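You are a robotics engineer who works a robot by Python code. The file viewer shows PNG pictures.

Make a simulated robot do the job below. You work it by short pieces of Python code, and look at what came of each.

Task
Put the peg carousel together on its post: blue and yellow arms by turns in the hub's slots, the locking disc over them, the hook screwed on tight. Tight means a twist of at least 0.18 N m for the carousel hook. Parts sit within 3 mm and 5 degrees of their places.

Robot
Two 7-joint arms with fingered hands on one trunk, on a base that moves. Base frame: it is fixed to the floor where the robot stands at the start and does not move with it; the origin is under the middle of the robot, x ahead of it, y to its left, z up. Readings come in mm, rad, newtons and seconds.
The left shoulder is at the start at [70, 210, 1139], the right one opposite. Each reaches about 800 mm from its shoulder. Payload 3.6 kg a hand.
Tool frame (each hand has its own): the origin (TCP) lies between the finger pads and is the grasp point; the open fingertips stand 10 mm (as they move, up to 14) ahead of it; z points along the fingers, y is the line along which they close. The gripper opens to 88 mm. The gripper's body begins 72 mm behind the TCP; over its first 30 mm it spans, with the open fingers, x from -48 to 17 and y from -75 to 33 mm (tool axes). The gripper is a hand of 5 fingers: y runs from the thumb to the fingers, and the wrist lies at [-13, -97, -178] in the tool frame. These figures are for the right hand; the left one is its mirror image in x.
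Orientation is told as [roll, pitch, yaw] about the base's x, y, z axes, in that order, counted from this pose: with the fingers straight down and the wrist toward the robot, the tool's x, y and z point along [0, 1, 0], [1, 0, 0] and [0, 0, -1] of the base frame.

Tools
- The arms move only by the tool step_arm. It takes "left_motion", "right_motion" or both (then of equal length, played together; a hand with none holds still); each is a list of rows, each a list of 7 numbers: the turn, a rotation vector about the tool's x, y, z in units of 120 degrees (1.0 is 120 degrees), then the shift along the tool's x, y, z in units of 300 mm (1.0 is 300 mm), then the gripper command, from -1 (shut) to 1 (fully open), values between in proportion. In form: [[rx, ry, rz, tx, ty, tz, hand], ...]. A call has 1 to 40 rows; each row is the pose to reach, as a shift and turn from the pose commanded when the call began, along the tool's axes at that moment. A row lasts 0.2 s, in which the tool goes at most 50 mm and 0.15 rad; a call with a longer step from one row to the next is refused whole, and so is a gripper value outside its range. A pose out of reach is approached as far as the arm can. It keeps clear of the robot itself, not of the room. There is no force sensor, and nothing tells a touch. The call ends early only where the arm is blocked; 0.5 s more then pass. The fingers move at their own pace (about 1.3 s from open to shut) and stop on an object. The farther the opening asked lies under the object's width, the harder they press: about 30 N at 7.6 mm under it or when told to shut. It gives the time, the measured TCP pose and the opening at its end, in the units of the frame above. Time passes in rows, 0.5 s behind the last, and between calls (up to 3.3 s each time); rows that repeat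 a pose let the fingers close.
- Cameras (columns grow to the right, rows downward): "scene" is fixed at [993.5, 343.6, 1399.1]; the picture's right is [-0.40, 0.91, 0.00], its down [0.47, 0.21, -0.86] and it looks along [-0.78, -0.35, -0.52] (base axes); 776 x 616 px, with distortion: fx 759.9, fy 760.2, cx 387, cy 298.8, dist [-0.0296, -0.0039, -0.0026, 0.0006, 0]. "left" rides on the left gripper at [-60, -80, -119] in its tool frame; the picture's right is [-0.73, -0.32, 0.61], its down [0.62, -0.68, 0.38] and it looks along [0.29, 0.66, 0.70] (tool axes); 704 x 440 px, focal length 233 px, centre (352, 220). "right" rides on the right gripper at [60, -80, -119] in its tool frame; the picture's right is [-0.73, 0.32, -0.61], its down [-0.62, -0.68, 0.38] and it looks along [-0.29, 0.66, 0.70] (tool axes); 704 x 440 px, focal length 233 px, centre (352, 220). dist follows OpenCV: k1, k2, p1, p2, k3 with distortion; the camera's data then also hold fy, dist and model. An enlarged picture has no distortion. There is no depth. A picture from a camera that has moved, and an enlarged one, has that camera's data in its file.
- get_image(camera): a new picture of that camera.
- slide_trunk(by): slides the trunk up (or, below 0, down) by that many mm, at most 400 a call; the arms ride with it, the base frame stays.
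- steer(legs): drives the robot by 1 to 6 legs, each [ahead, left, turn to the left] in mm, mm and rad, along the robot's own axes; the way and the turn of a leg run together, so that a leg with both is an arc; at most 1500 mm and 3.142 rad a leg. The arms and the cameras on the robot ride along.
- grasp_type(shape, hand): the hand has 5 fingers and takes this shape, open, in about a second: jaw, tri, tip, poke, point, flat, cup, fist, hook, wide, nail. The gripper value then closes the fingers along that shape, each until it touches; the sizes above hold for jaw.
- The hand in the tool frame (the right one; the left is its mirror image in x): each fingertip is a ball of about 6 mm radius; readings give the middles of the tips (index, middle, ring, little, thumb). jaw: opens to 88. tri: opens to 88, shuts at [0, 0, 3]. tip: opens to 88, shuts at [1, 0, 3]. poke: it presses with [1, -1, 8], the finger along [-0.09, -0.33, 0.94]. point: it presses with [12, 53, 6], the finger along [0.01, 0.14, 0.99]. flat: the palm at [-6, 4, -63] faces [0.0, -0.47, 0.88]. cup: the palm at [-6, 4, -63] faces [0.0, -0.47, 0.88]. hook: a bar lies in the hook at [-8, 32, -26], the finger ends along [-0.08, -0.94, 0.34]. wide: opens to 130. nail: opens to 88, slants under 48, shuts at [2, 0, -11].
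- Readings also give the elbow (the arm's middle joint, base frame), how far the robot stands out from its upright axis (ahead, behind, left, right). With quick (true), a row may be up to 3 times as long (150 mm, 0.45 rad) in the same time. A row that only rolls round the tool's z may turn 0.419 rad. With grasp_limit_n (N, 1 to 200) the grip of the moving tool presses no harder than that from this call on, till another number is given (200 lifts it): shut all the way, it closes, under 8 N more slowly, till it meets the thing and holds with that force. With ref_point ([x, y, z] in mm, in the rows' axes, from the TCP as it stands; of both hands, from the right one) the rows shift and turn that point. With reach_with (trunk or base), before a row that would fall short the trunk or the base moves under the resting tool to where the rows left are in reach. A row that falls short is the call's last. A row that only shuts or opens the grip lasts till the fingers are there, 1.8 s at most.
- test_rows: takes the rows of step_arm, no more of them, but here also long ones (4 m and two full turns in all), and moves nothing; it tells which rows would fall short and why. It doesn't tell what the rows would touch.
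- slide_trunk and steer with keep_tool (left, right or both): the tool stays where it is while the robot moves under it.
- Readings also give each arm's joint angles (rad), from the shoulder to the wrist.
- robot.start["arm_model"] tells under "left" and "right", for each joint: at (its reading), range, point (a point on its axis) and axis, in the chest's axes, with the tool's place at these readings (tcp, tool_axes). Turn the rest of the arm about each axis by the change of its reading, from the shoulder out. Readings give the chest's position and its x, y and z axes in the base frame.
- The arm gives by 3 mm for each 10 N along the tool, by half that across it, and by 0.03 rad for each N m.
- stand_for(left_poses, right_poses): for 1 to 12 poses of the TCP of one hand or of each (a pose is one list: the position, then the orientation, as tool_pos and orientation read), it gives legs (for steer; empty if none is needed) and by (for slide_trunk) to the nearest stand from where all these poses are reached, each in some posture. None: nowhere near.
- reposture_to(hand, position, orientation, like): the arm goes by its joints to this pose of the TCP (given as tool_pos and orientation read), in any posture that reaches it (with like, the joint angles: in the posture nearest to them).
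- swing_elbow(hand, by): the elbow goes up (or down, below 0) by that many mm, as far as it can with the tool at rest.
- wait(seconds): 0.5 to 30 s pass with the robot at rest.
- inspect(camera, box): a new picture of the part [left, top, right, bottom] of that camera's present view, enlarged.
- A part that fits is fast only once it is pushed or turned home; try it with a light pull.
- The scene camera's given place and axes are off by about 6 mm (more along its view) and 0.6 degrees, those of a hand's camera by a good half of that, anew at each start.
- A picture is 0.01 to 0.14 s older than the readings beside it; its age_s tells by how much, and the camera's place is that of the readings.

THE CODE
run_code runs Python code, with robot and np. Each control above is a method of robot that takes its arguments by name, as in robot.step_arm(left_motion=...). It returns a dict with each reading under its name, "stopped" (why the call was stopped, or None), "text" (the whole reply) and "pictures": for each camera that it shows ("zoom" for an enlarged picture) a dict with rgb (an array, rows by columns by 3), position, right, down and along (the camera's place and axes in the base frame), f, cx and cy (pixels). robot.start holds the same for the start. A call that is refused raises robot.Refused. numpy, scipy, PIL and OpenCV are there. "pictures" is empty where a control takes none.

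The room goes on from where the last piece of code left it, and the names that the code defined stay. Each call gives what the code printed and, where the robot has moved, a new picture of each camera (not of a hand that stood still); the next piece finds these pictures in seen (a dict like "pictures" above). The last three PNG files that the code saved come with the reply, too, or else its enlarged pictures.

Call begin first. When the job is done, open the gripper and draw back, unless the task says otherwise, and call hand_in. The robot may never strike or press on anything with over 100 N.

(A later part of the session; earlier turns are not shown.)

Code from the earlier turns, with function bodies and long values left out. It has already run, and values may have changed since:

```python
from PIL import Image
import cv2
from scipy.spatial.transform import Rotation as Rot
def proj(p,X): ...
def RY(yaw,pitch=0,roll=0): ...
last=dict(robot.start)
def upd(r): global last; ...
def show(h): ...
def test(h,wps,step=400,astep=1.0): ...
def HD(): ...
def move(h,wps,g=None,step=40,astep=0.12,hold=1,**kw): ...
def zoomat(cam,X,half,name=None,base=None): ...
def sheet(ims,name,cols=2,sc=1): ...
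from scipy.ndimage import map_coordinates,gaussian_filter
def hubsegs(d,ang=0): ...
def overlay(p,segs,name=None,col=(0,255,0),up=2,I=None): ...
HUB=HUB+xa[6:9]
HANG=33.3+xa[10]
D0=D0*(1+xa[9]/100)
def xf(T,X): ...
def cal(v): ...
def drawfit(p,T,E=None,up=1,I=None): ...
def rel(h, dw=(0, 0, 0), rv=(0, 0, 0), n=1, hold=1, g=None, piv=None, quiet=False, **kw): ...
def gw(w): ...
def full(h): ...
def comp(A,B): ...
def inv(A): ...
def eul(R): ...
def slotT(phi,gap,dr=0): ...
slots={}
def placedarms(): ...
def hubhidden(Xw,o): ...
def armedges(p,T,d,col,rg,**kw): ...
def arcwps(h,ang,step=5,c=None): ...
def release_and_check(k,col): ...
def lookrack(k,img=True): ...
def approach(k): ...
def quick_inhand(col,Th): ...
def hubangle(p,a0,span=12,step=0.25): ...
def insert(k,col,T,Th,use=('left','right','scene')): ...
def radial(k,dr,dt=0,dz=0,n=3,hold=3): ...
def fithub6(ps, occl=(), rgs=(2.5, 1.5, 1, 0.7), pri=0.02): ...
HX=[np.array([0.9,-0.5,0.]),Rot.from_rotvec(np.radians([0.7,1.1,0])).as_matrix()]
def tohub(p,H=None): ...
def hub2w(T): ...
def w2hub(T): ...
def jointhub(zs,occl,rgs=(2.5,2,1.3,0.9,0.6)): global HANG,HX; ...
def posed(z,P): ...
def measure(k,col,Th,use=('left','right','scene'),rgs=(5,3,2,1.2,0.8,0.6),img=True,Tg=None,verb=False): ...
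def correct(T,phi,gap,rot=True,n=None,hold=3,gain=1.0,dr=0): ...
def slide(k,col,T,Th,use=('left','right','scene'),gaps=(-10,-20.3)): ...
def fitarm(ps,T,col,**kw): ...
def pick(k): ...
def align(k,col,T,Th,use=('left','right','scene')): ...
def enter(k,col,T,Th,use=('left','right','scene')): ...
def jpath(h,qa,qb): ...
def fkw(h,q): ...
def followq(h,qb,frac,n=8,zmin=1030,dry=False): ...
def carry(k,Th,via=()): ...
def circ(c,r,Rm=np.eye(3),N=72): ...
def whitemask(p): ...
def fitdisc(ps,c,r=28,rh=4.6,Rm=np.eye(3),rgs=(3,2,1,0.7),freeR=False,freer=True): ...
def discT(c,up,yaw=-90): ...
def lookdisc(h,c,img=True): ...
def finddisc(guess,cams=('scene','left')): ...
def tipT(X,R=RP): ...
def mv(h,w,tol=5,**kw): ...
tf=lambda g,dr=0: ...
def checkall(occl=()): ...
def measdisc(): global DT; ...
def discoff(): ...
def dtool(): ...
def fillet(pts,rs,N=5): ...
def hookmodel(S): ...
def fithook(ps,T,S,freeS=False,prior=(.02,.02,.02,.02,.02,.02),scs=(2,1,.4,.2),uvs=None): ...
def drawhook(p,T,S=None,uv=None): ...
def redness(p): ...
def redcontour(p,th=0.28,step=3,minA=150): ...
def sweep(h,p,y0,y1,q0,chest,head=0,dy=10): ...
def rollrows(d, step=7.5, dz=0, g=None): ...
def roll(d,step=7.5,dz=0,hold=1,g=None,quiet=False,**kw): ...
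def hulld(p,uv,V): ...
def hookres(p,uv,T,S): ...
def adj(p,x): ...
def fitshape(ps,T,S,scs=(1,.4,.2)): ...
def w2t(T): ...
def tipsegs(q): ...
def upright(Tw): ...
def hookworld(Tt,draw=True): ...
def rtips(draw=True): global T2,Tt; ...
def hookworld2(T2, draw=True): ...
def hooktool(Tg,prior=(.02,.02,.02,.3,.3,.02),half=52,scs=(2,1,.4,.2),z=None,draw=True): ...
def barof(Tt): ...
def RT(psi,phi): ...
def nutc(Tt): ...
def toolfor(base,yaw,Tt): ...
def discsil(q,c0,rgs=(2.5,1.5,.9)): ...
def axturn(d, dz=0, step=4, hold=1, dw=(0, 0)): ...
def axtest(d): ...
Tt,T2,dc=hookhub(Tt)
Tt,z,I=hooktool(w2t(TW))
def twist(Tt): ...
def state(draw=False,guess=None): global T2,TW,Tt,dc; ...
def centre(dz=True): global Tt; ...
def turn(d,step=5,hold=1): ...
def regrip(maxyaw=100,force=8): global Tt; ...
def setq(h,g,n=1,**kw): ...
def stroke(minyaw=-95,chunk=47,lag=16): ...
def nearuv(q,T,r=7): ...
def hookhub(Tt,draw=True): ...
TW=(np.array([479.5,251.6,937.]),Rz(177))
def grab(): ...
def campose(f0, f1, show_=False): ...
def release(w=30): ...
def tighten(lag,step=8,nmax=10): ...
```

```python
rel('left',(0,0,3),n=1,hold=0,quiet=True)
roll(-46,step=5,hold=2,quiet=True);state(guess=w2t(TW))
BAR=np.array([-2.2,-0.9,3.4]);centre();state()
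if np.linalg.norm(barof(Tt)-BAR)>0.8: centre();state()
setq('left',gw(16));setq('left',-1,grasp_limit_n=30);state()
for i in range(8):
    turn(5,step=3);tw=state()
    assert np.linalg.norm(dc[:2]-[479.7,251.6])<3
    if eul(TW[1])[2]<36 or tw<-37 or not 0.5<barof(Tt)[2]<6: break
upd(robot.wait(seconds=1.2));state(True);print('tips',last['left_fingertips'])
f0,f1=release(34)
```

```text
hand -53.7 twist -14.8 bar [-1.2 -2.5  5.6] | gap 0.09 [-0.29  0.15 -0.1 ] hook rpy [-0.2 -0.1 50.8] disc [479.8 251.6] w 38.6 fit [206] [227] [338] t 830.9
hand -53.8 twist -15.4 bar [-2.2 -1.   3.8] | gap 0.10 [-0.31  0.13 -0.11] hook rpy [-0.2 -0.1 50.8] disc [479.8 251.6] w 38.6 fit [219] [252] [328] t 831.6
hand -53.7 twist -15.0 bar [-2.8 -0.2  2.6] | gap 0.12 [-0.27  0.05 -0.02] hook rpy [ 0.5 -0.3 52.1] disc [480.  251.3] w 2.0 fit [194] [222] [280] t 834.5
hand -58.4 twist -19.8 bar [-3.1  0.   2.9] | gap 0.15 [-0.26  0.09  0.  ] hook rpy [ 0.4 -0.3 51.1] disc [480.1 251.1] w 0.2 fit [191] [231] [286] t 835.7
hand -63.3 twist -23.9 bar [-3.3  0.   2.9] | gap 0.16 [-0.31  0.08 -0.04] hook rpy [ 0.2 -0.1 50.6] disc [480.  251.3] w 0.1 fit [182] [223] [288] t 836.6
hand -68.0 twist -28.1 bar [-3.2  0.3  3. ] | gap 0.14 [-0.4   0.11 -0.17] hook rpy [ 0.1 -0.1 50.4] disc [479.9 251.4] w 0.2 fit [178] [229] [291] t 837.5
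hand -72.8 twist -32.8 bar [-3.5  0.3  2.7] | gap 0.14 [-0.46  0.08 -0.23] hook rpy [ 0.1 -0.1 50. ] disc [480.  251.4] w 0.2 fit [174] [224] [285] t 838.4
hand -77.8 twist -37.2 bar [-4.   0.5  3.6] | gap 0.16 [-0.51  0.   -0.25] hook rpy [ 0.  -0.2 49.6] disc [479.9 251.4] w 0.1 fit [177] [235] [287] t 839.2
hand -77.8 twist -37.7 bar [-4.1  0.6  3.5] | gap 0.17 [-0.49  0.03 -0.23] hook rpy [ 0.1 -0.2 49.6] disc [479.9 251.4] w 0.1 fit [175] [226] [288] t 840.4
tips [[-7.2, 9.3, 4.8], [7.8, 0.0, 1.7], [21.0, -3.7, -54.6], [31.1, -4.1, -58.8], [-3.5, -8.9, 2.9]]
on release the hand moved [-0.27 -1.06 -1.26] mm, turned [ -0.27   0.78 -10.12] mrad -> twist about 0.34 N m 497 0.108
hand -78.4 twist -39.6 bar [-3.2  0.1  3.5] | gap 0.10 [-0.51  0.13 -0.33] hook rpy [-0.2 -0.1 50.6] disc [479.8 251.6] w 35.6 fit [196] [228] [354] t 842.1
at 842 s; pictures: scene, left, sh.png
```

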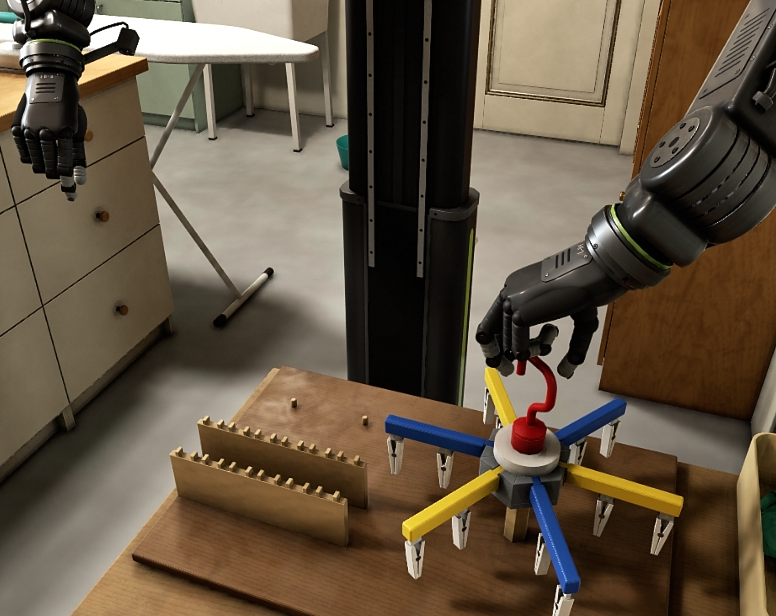

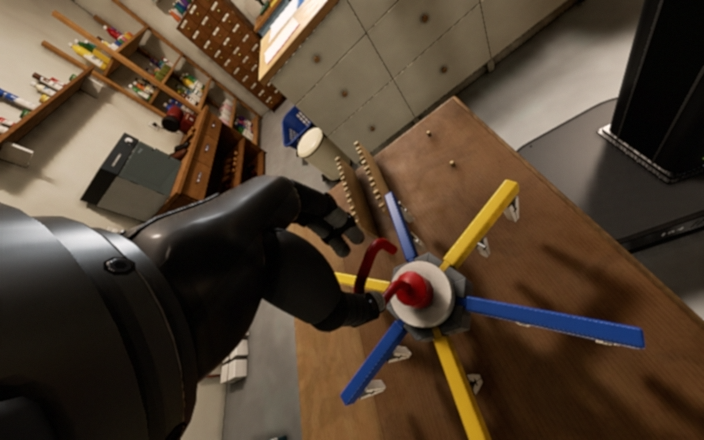

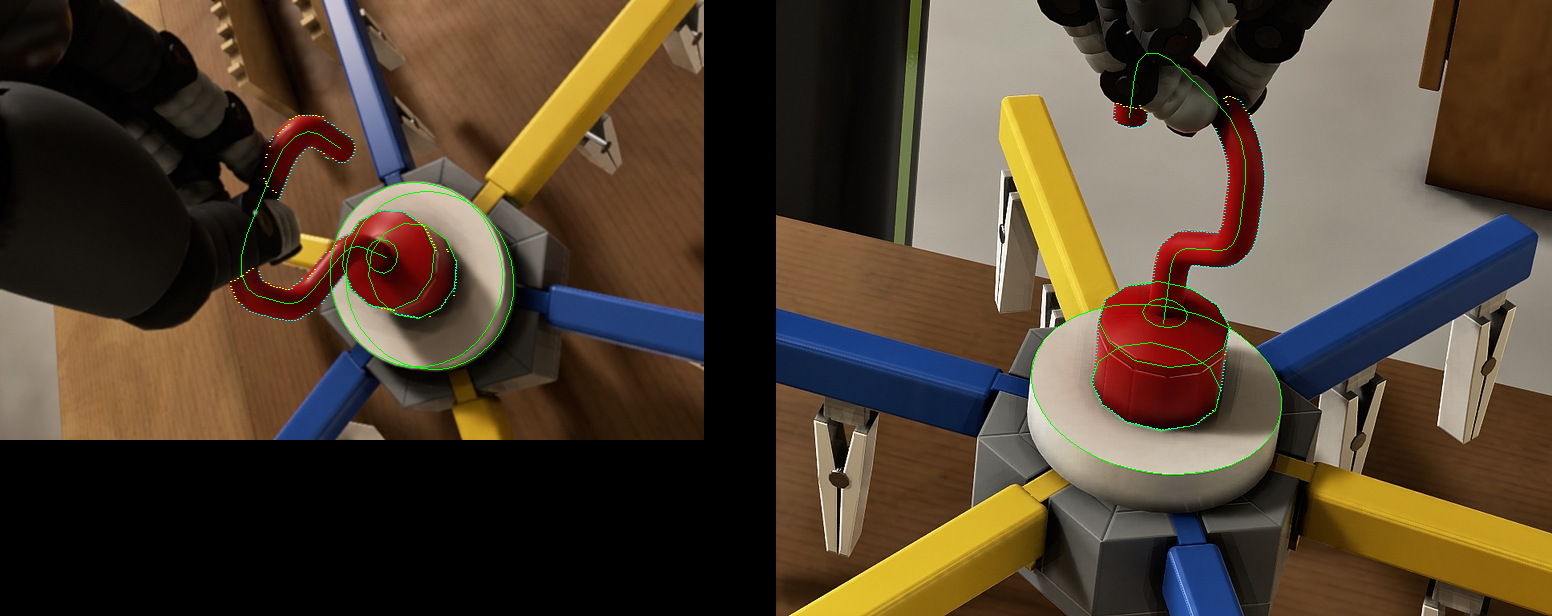

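```python
rel('left',(0,0,30),n=3,hold=0,quiet=True)
wps=[(np.array([470,255,1075.]),RY(-20)),(np.array([500,235,1065.]),RY(30))]
t=test('left',wps,step=20,astep=.1)['text'];print(t[:100]);assert t.startswith('every')
move('left',wps,step=20,astep=.1,hold=3,g=gw(70))
state(guess=w2t(TW))
HANG_start=HANG;HANG-=2.5
zs=[zoomat('left',HUB,52),zoomat('scene',HUB,48)]
P,ih=jointhub(zs,[a[0] for a in placedarms()]);print('hub',HANG_start,'->',HANG,HX[0],eul(HX[1]),ih)
sheet([overlay(posed(z,P),hubsegs(D0,HANG)+HUB,up=1) for z in zs],'sh.png')
```

```text
every row is in reach
left fingertips at the last pose, as now bent (base frame): [[525.0, 241.0, 10
left [ 501.2  233.8 1066.4] [-0.34  0.06 30.14] w 68.3 q [ 1.42  1.19 -1.88  2.    0.61 -1.16  1.68] el [ 211.4  385.8 1357.4] t 848.0
  off by [-1.2  1.2 -1.4] 
hand 30.1 twist 70.3 bar [25.9 -8.5 47. ] | gap 0.08 [-0.26  0.04 -0.01] hook rpy [-0.2 -0.  50.6] disc [479.8 251.6] w 68.3 fit [169] [204] [324] t 848.0
hub 33.58344710220051 -> 30.474289130920226 [ 0.17 -0.09  0.18] [0.57 0.51 0.  ] {'n': [117, 112], 'med': 0.067, 'dp': {'left': array([-1.09,  0.87, -1.58])}}
at 848 s; pictures: scene, left, sh.png
```

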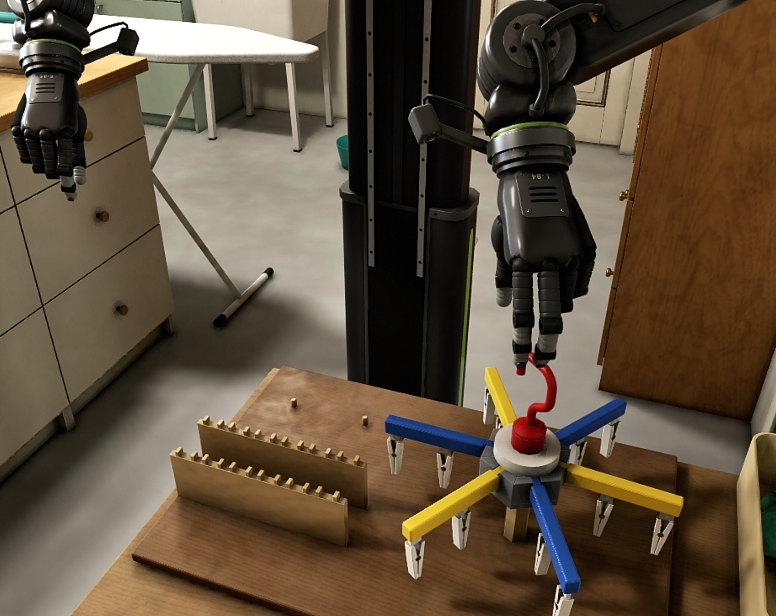

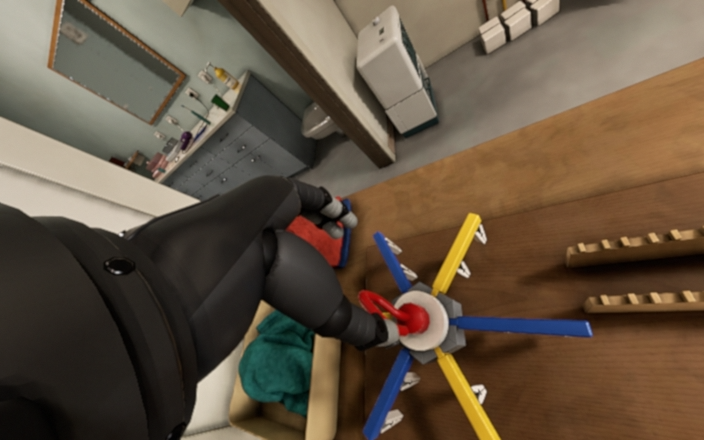

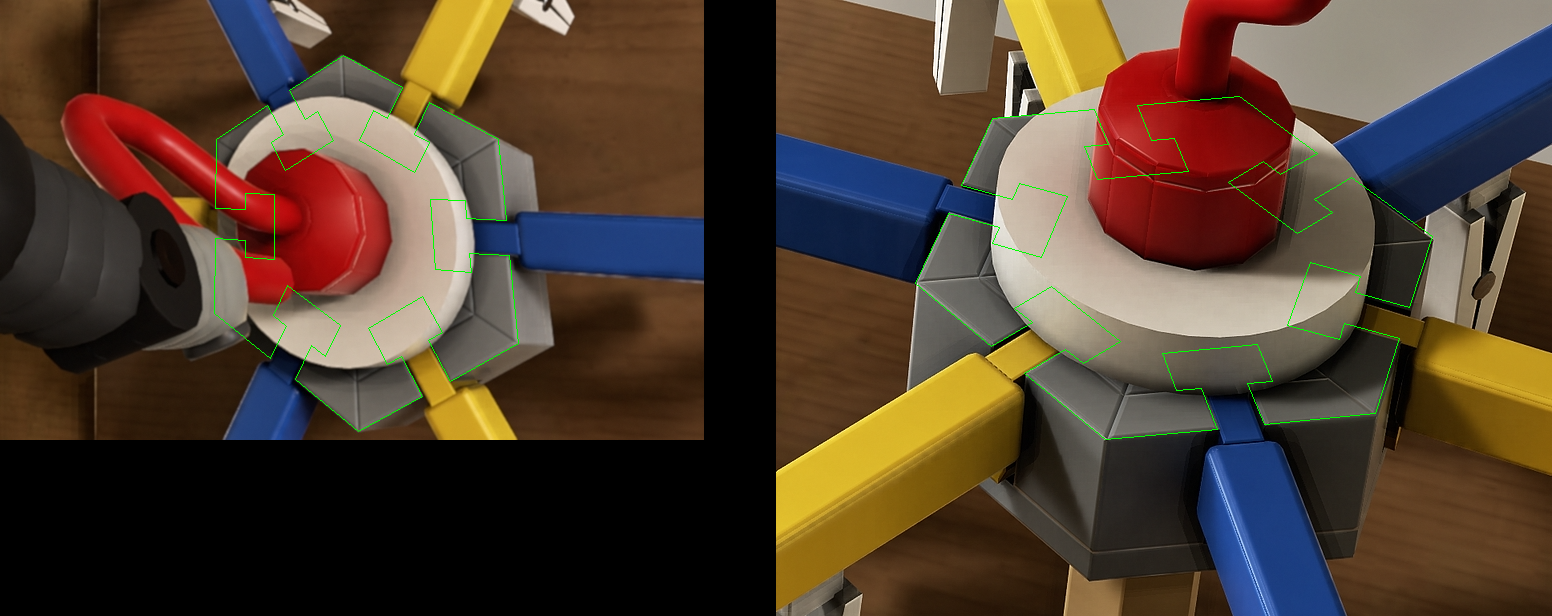

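```python
zp=zoomat('scene',np.array([479.3,251.3,835.]),35);q=cal(zp)
def hexsegs(c,r,ang,z0,z1):
    V=[np.array([c[0]+r*np.cos(np.radians(ang+30+60*k)),c[1]+r*np.sin(np.radians(ang+30+60*k))]) for k in range(6)]
    return np.array([[[*v,z0],[*v,z1]] for v in V]+[[[*V[k],z0],[*V[(k+1)%6],z0]] for k in range(6)])
# profile across the post, on a vertical plane facing the camera
d=q['position']-HUB;d[2]=0;d/=np.linalg.norm(d);e=np.array([-d[1],d[0],0]);print('view bearing',np.degrees(np.arctan2(d[1],d[0])))
s=np.arange(-18,18,.05);pr=0
for z_ in np.arange(826,846,1.):
    uv=proj(q,np.array([479.3,251.3,z_])+np.outer(s,e))-.5;pr=pr+np.stack([map_coordinates(zp['rgb'][...,c].astype(float),[uv[:,1],uv[:,0]],order=1) for c in range(3)],1)/20
g=np.linalg.norm(np.gradient(gaussian_filter(pr,(3,0)),axis=0),axis=1)
from scipy.signal import find_peaks
k,_=find_peaks(g,height=g.max()*.08,distance=12);print([(round(s[i],2),round(g[i],2)) for i in k])
Image.fromarray(zp['rgb']).save('a.png')
ims=[]
for k,c in sorted(slots.items()):
    Tg=slotT(HANG+60*k,-20);Tg=(Tg[0],Tg[1]@Rot.from_euler('y',2.6,degrees=True).as_matrix());X=xf(Tg,np.array([60,0,-8.]))
    ps=[posed(zoomat('scene',X,58),P),posed(zoomat('left',X,75),P)]+[posed(z,P) for z in zs]
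    T_,info=fitarm(ps,Tg,c,rgs=(3,2,1.2,.8),prior=(.3,.3,.02,.5,.02,.02));D=comp(inv(slotT(HANG+60*k,-20)),T_)
    print(k,c,'head offset',D[0],'rpy',eul(D[1]),info['n'],info['med']);ims.append(drawfit(ps[0],T_))
sheet(ims,'sh2.png',3,0.6)
```

```text
view bearing 9.935649029417863
[(np.float64(-10.8), np.float64(24.46)), (np.float64(-1.9), np.float64(7.67)), (np.float64(9.25), np.float64(6.48)), (np.float64(10.2), np.float64(8.26))]
-3 y head offset [ 0.91 -0.87 -2.92] rpy [0.89 1.03 0.33] [99, 75, 22, 21] 0.052
-2 b head offset [ 0.1  -0.12  0.33] rpy [ 2.53  1.21 -0.18] [122, 136, 53, 34] 0.131
-1 y head offset [0.09 0.34 0.07] rpy [-0.65  1.13 -0.11] [136, 115, 25, 64] 0.046
0 b head offset [ 0.3  -0.07 -0.28] rpy [-0.76  1.73  0.02] [128, 110, 31, 38] 0.061
1 y head offset [ 0.73 -0.63 -0.81] rpy [ 4.36  2.44 -0.  ] [113, 3, 5, 18] 0.028
2 b head offset [ 0.01 -0.95 -0.46] rpy [ 3.03  2.47 -0.03] [107, 102, 12, 42] 0.08
at 848 s; pictures: a.png, sh2.png
```

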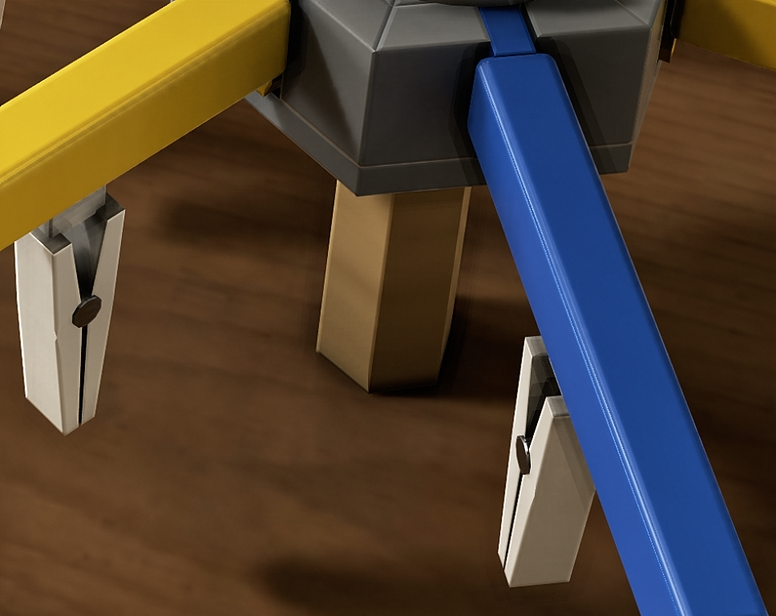

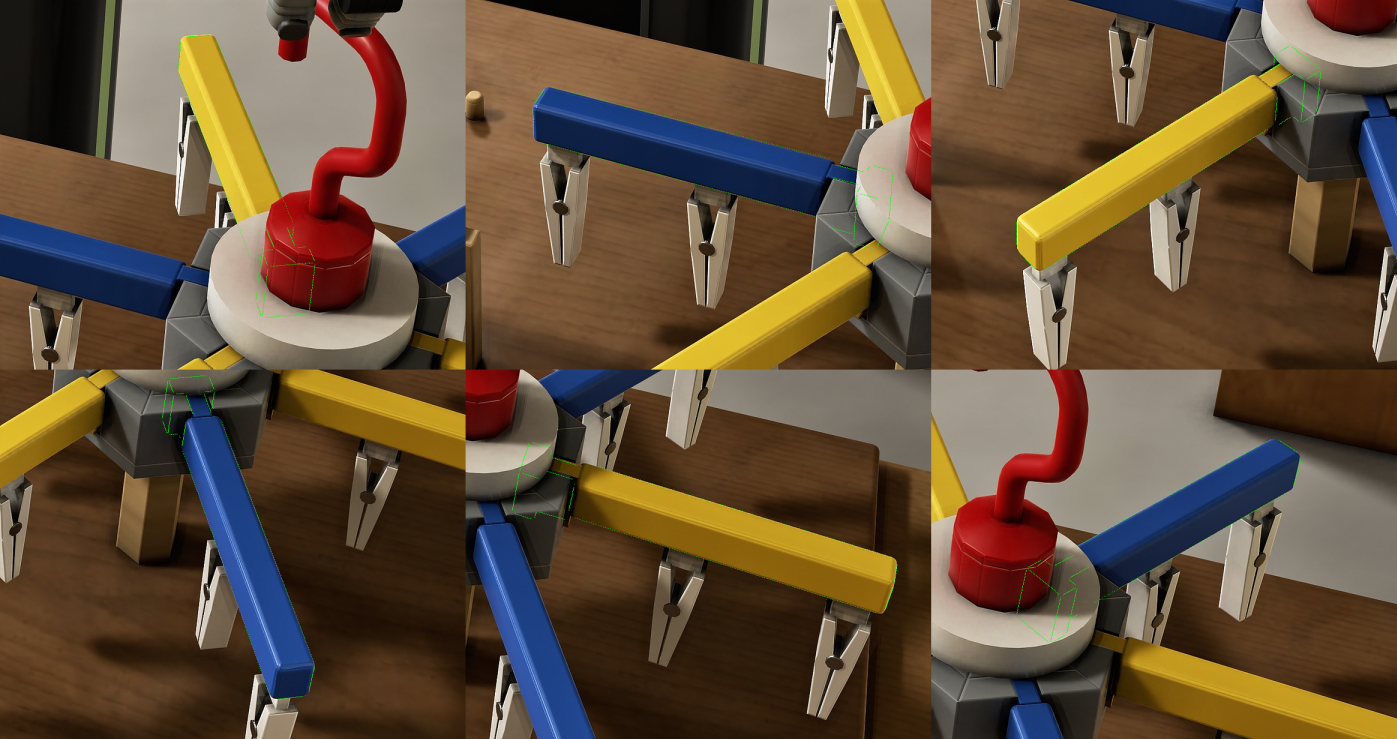

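```python
def hubang():
    global HANG
    zs=[zoomat('left',HUB,52),zoomat('scene',HUB,48)];P,ih=jointhub(zs,[a[0] for a in placedarms()]);print('hub angle %.2f'%HANG,HX[0],eul(HX[1]),ih['n'],ih['med']);return P,zs
mv('left',(np.array([479.6,251.6,1050.]),RY(-38.5)),step=20,astep=.1,g=gw(28),hold=3)
state(guess=w2t(TW));rel0=50.6-HANG
BAR=np.array([-0.8,-1.0,2.8]);centre();state()
if np.linalg.norm(barof(Tt)-BAR)>0.9: centre();state()
setq('left',gw(14));setq('left',-1,grasp_limit_n=6);state()
for i in range(4):
    e=53.4-eul(TW[1])[2]
    if abs(e)<0.7 or abs(twist(Tt))>7: break
    turn(-e,step=2,hold=2);state()
setq('left',gw(30),n=2);state(True)
```

```text
left [ 477.8  253.8 1049.4] [  0.34   0.   -38.67] w 28.2 q [ 1.48  1.35 -2.    1.76  1.75 -0.45 -0.48] el [ 167.3  402.3 1373.5] t 851.1
  off by [ 1.8 -2.2  0.6] 
hand -38.7 twist 0.5 bar [-0.8  3.4 30.6] | gap 0.10 [-0.29  0.16 -0.09] hook rpy [-0.2 -0.  50.6] disc [479.8 251.6] w 28.2 fit [229] [253] [363] t 851.1
hand -38.6 twist 0.4 bar [-1.3 -1.7  2.7] | gap 0.12 [-0.29  0.18 -0.08] hook rpy [-0.1 -0.  50.6] disc [479.8 251.6] w 28.1 fit [224] [238] [331] t 852.2
hand -38.6 twist -3.3 bar [-0.8  0.9  2.6] | gap 0.13 [-0.25  0.06  0.07] hook rpy [ 0.7 -0.  54.4] disc [480.5 251.2] w 4.1 fit [209] [228] [292] t 854.8
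hand -39.8 twist -4.1 bar [-0.8  0.9  2.5] | gap 0.27 [-0.28  0.15  0.23] hook rpy [ 1.  -0.1 54.4] disc [480.9 250.8] w 4.0 fit [216] [235] [295] t 855.6
hand -40.7 twist -4.3 bar [-0.8  0.9  2.5] | gap 0.23 [-0.26  0.15  0.22] hook rpy [ 0.9 -0.1 53.4] disc [480.9 250.9] w 4.0 fit [222] [239] [293] t 856.3
hand -40.7 twist -4.6 bar [-0.7 -1.2  3.2] | gap 0.09 [-0.33  0.14 -0.11] hook rpy [-0.1 -0.1 53.6] disc [480.1 251.5] w 28.4 fit [226] [240] [337] t 858.1
at 858 s; pictures: scene, left, sh.png
```

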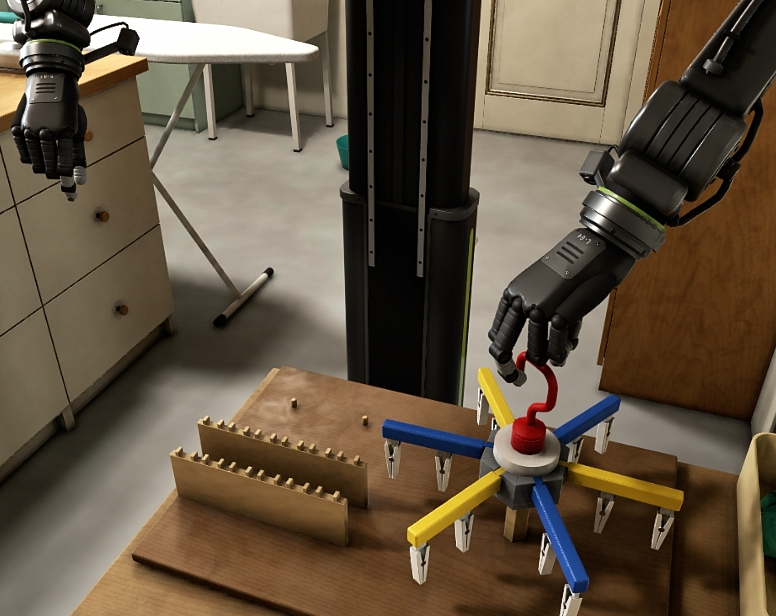

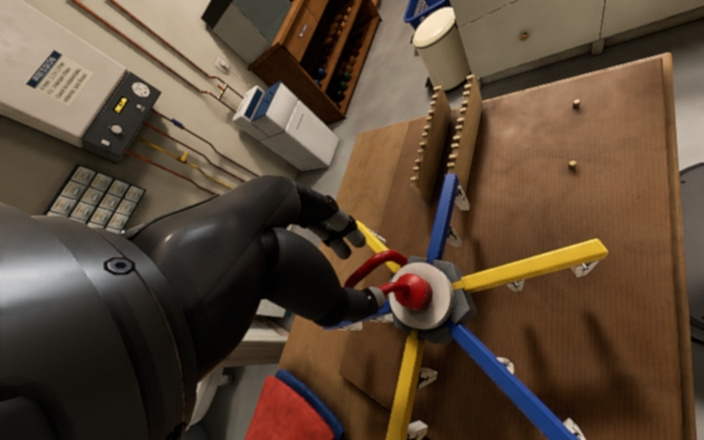

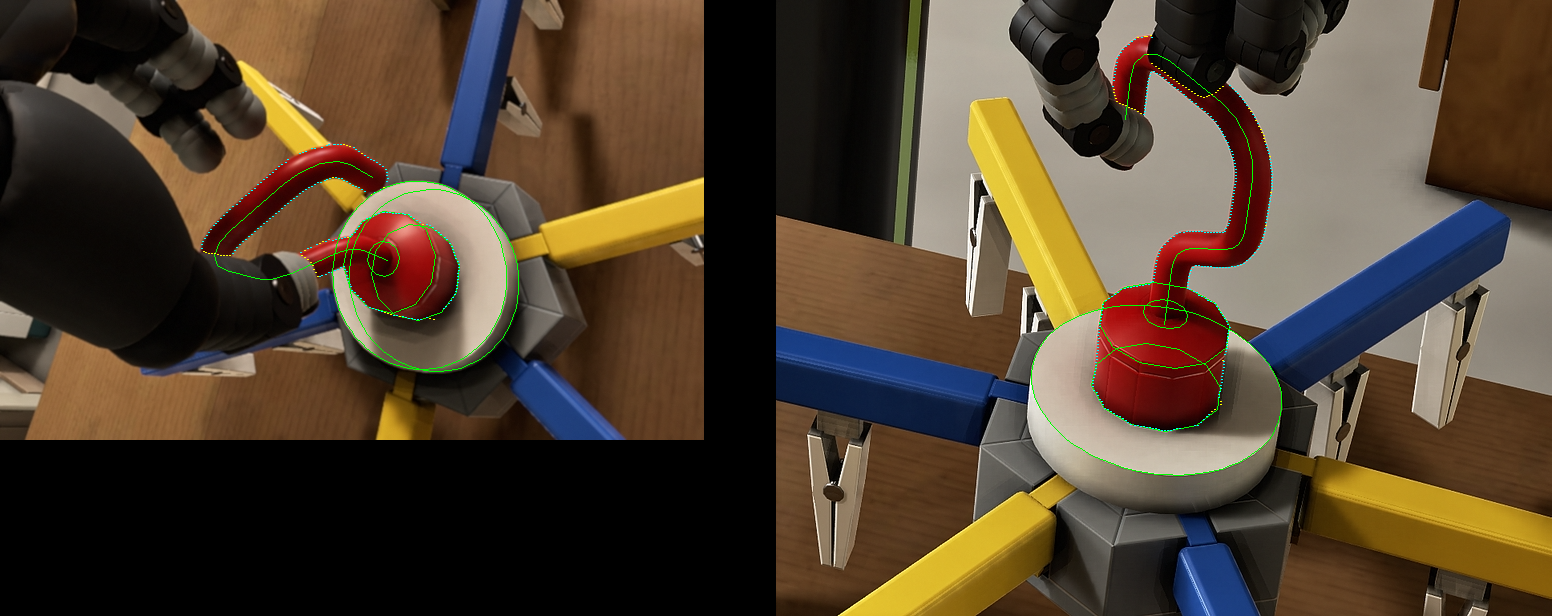

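```python
rel('left',(0,0,40),n=3,hold=0,quiet=True)
w=(np.array([520,255,1075.]),RY(-85));t=test('left',[w],step=20,astep=.1)['text'];print(t[:100]);assert t.startswith('every')
mv('left',w,step=20,astep=.1,g=gw(70),hold=4)
HANG+=3;P,zs=hubang();state(guess=w2t(TW));print('hook minus hub angle: before %.1f now %.1f'%(rel0,eul(TW[1])[2]-HANG))
ims=[]
for k,c in sorted(slots.items()):
    Tg=slotT(HANG+60*k,-20);Tg=(Tg[0],Tg[1]@Rot.from_euler('y',2.0,degrees=True).as_matrix());X=xf(Tg,np.array([60,0,-8.]))
    ps=[posed(zoomat('scene',X,58),P),posed(zoomat('left',X,75),P)]+[posed(z,P) for z in zs]
    T_,info=fitarm(ps,Tg,c,rgs=(2,1.5,1.2,.8),prior=(.3,.3,.1,.5,.02,.02));D=comp(inv(slotT(HANG+60*k,-20)),T_)
    print(k,c,'head offset',D[0],'rpy',eul(D[1]),info['n'],info['med']);ims.append(drawfit(ps[1],T_))
sheet(ims,'sh2.png',3,0.7);sheet([z['rgb'] for z in zs],'sh.png')
```

```text
every row is in reach
left fingertips at the last pose, as now bent (base frame): [[514.0, 233.0, 10
left [ 518.6  253.5 1076. ] [  0.4   -0.4  -85.03] w 71.9 q [ 1.48  1.07 -1.87  1.24  2.36 -1.12 -1.62] el [ 246.1  366.2 1360. ] t 861.8
  off by [ 1.4  1.5 -1. ] 
hub angle 33.48 [ 0.37 -0.24  0.  ] [0.58 0.25 0.  ] [125, 109] 0.058
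hand -85.0 twist -49.2 bar [-39.8  -0.4  55.8] | gap 0.10 [-0.04  0.1   0.06] hook rpy [-0.1 -0.  53.6] disc [480.1 251.5] w 71.9 fit [208] [235] [383] t 861.8
hook minus hub angle: before 20.1 now 20.6
-3 y head offset [ 0.75  0.15 -0.08] rpy [ 0.03  1.9  -0.01] [94, 101, 30, 20] 0.031
-2 b head offset [ 0.12 -0.72 -0.25] rpy [1.55 0.84 0.24] [115, 56, 17, 25] 0.129
-1 y head offset [0.36 0.43 0.12] rpy [-0.91  1.06  0.1 ] [136, 56, 28, 63] 0.059
0 b head offset [ 0.72 -0.19 -0.07] rpy [-0.42  1.72 -0.  ] [127, 112, 15, 38] 0.03
1 y head offset [ 0.66 -0.65 -0.37] rpy [ 1.73  2.39 -0.01] [114, 61, 12, 19] 0.069
2 b head offset [ 0.76 -0.63 -0.24] rpy [0.07 2.67 0.27] [105, 107, 25, 46] 0.121
at 862 s; pictures: scene, left, sh2.png, sh.png
```

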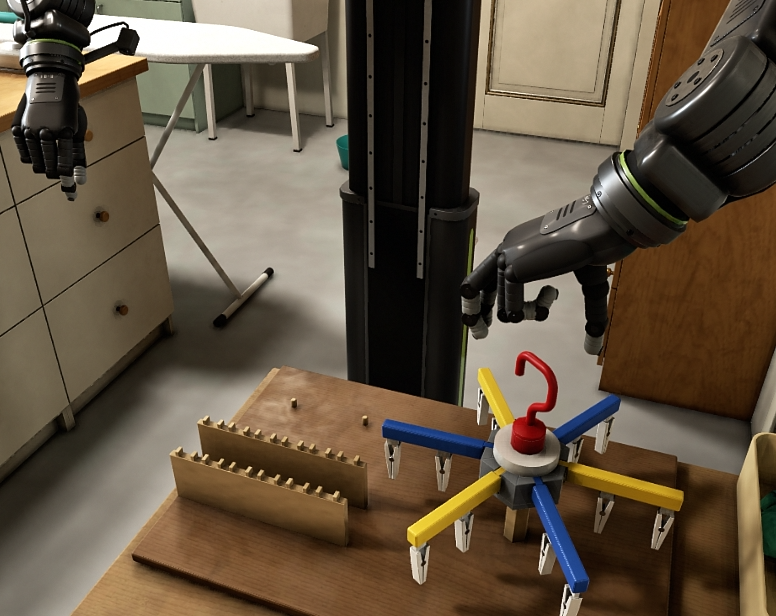

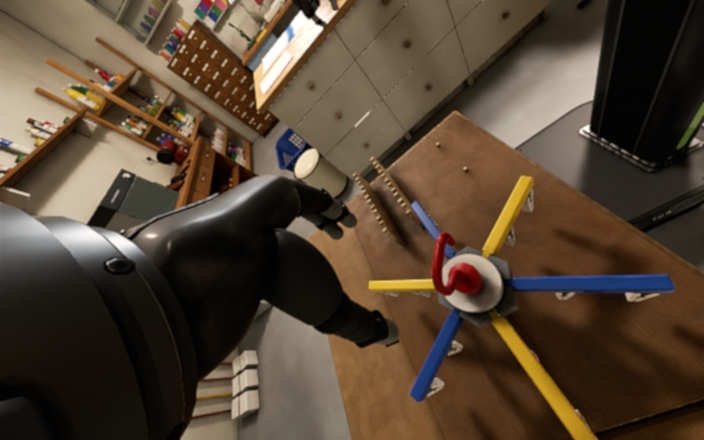

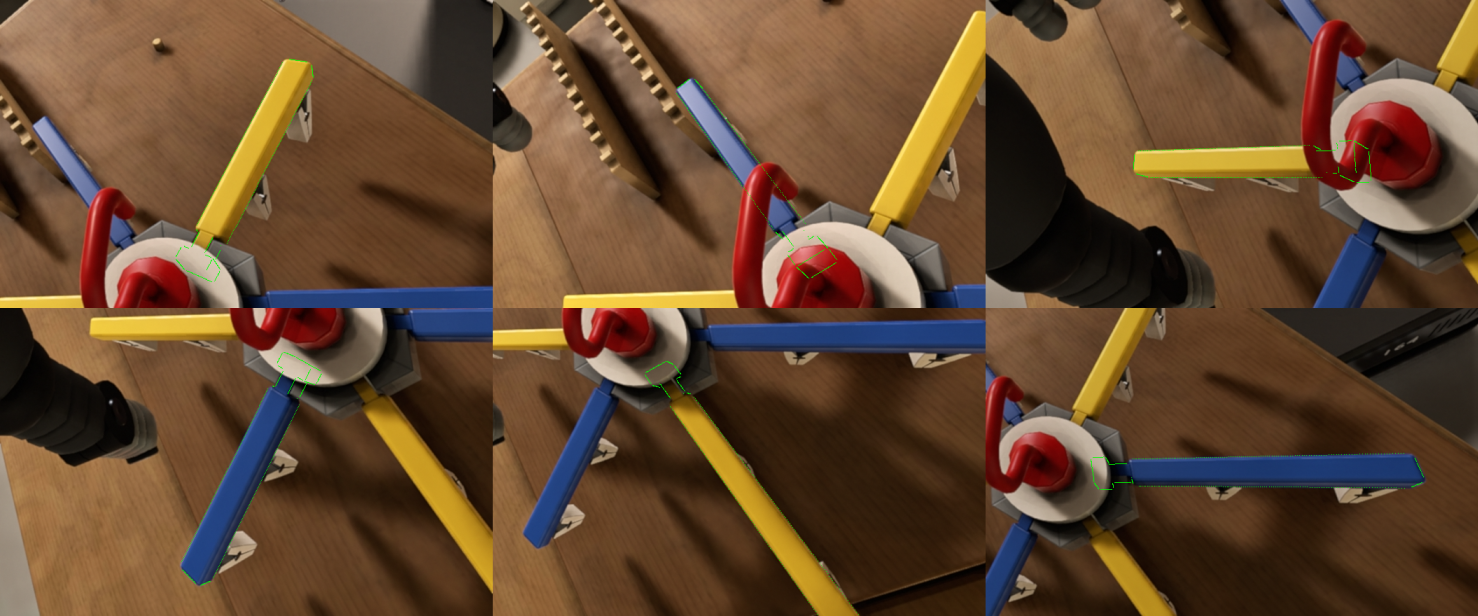

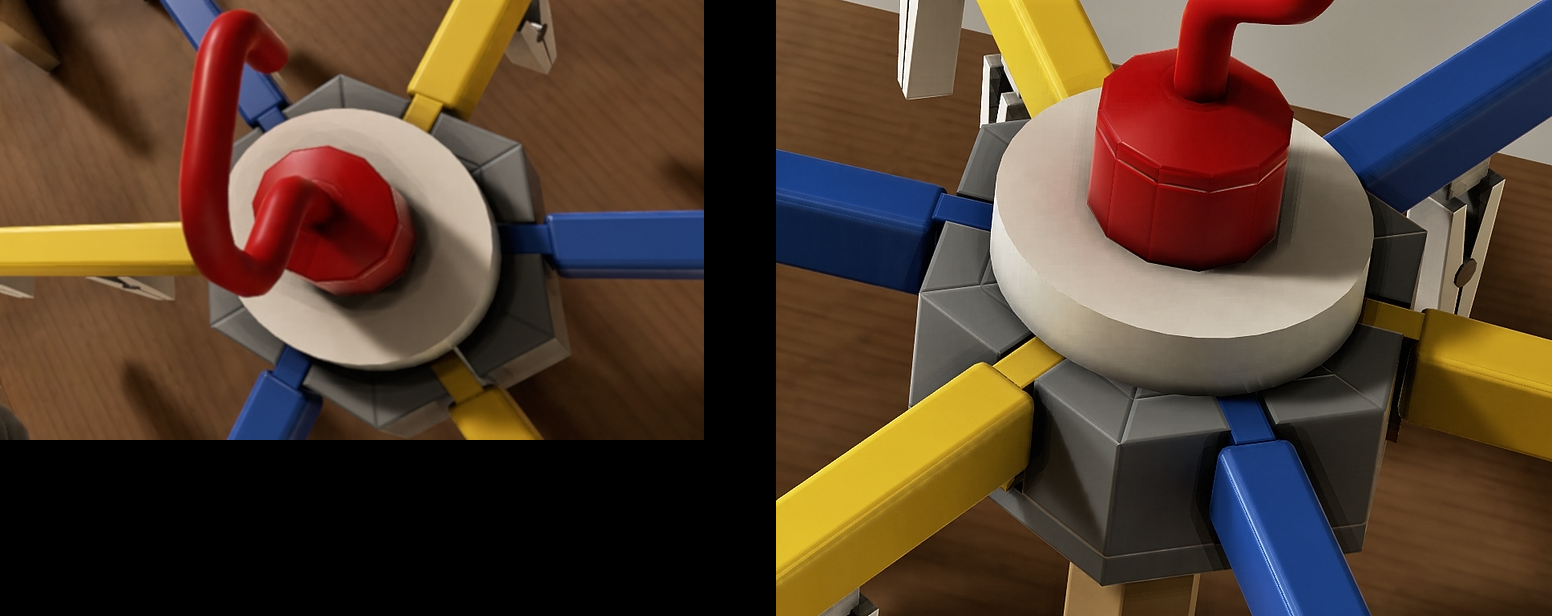

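```python
wps=[(np.array([500,255,1120.]),RY(-50)),(np.array([430,150,1130.]),RY(-15))]
t=test('left',wps,step=25,astep=.1)['text'];print(t[:160]);assert t.startswith('every')
move('left',wps,step=25,astep=.1,g=1,hold=2)
setq('right',1)
r=upd(robot.steer(legs=[[-150,0,0]]));show('left');show('right')
za=zoomat('scene',HUB+[0,0,20],130);upd(robot.wait(seconds=5));zb_=zoomat('scene',HUB+[0,0,20],130)
dif=np.abs(cv2.GaussianBlur(za['rgb'],(0,0),1.5).astype(int)-cv2.GaussianBlur(zb_['rgb'],(0,0),1.5).astype(int));print('change over 5 s',dif.mean(),dif.max())
Image.fromarray(zb_['rgb']).save('a.png')
sheet([robot.start['pictures']['scene']['rgb'],full('scene')['rgb']],'sh.png')
```

```text
every row is in reach
left fingertips at the last pose, as now bent (base frame): [[468.0, 133.0, 1126.0], [471.0, 147.0, 1126.0], [430.0, 172.0, 1177.0], [432.
left [ 429.6  150.7 1130.4] [  0.17   0.29 -15.24] w 80.3 q [ 1.64  1.39 -1.96  2.35  0.82 -0.9   0.96] el [ 158.8  405.5 1382.8] t 865.3
left [ 276.4  150.9 1130.9] [  0.17   0.17 -15.24] w 80.3 q [ 1.64  1.39 -1.96  2.35  0.82 -0.9   0.96] el [   8.   408.2 1380.5] t 872.5
right [ 264.3 -289.5 1059.8] [ 0.34 -0.06 29.79] w 82.9 q [ 1.63  1.15 -2.24  2.28  0.51 -0.69  1.13] el [  74.7 -581.1 1380.7] t 872.5
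change over 5 s 0.5653646181996698 19
at 879 s; pictures: scene, right, left, a.png, sh.png
```

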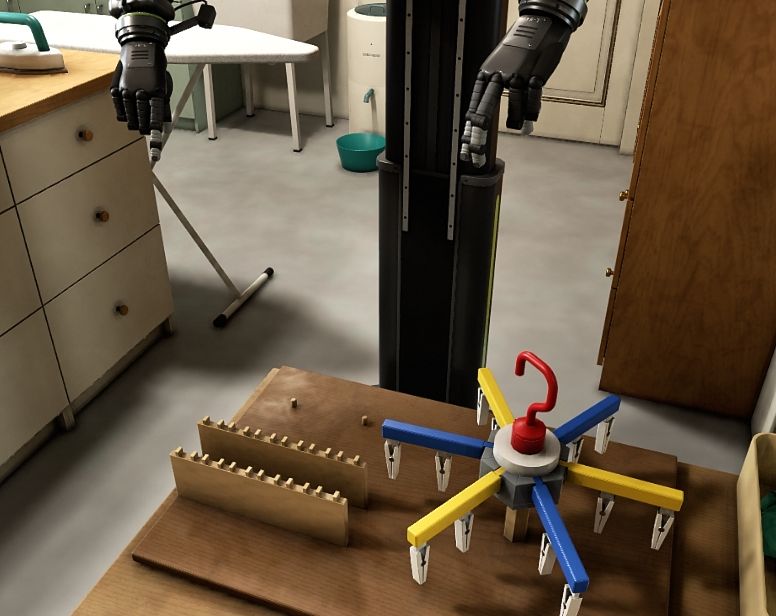

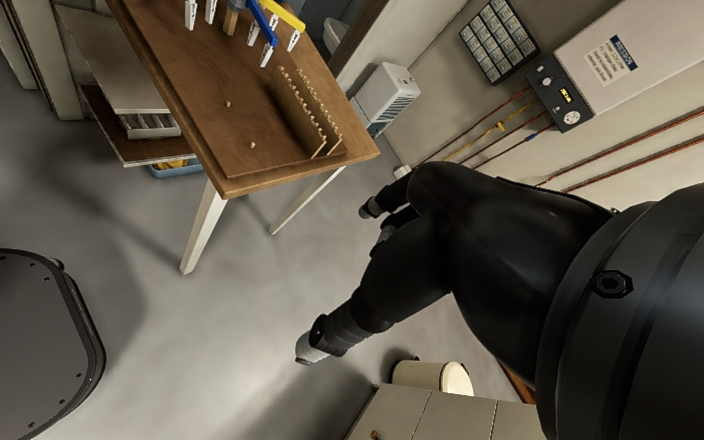

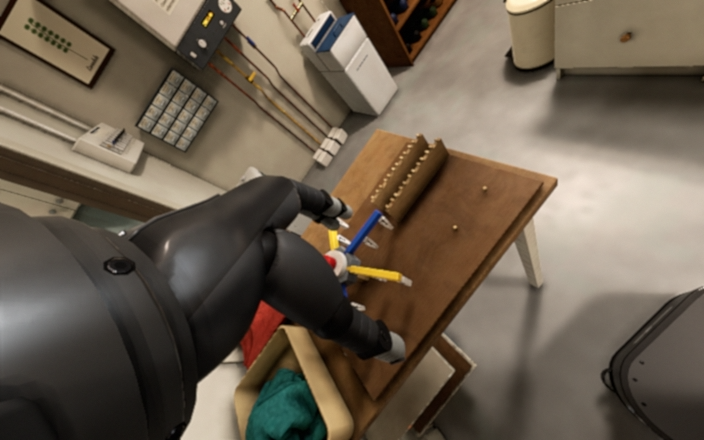

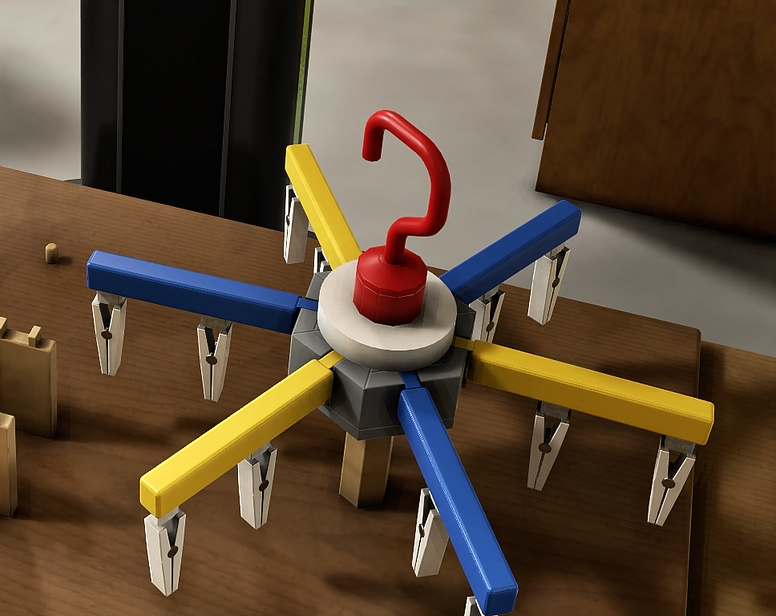

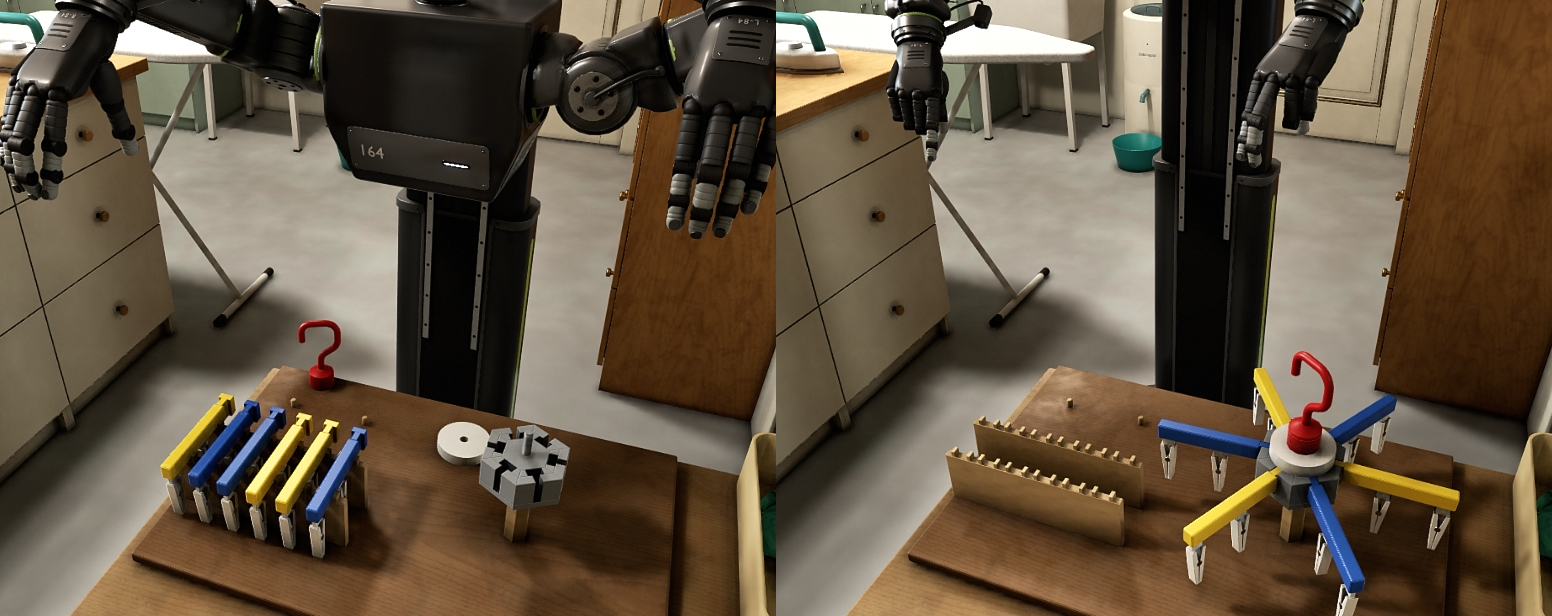

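Request:
hand_in()

```text
Handed in.
```

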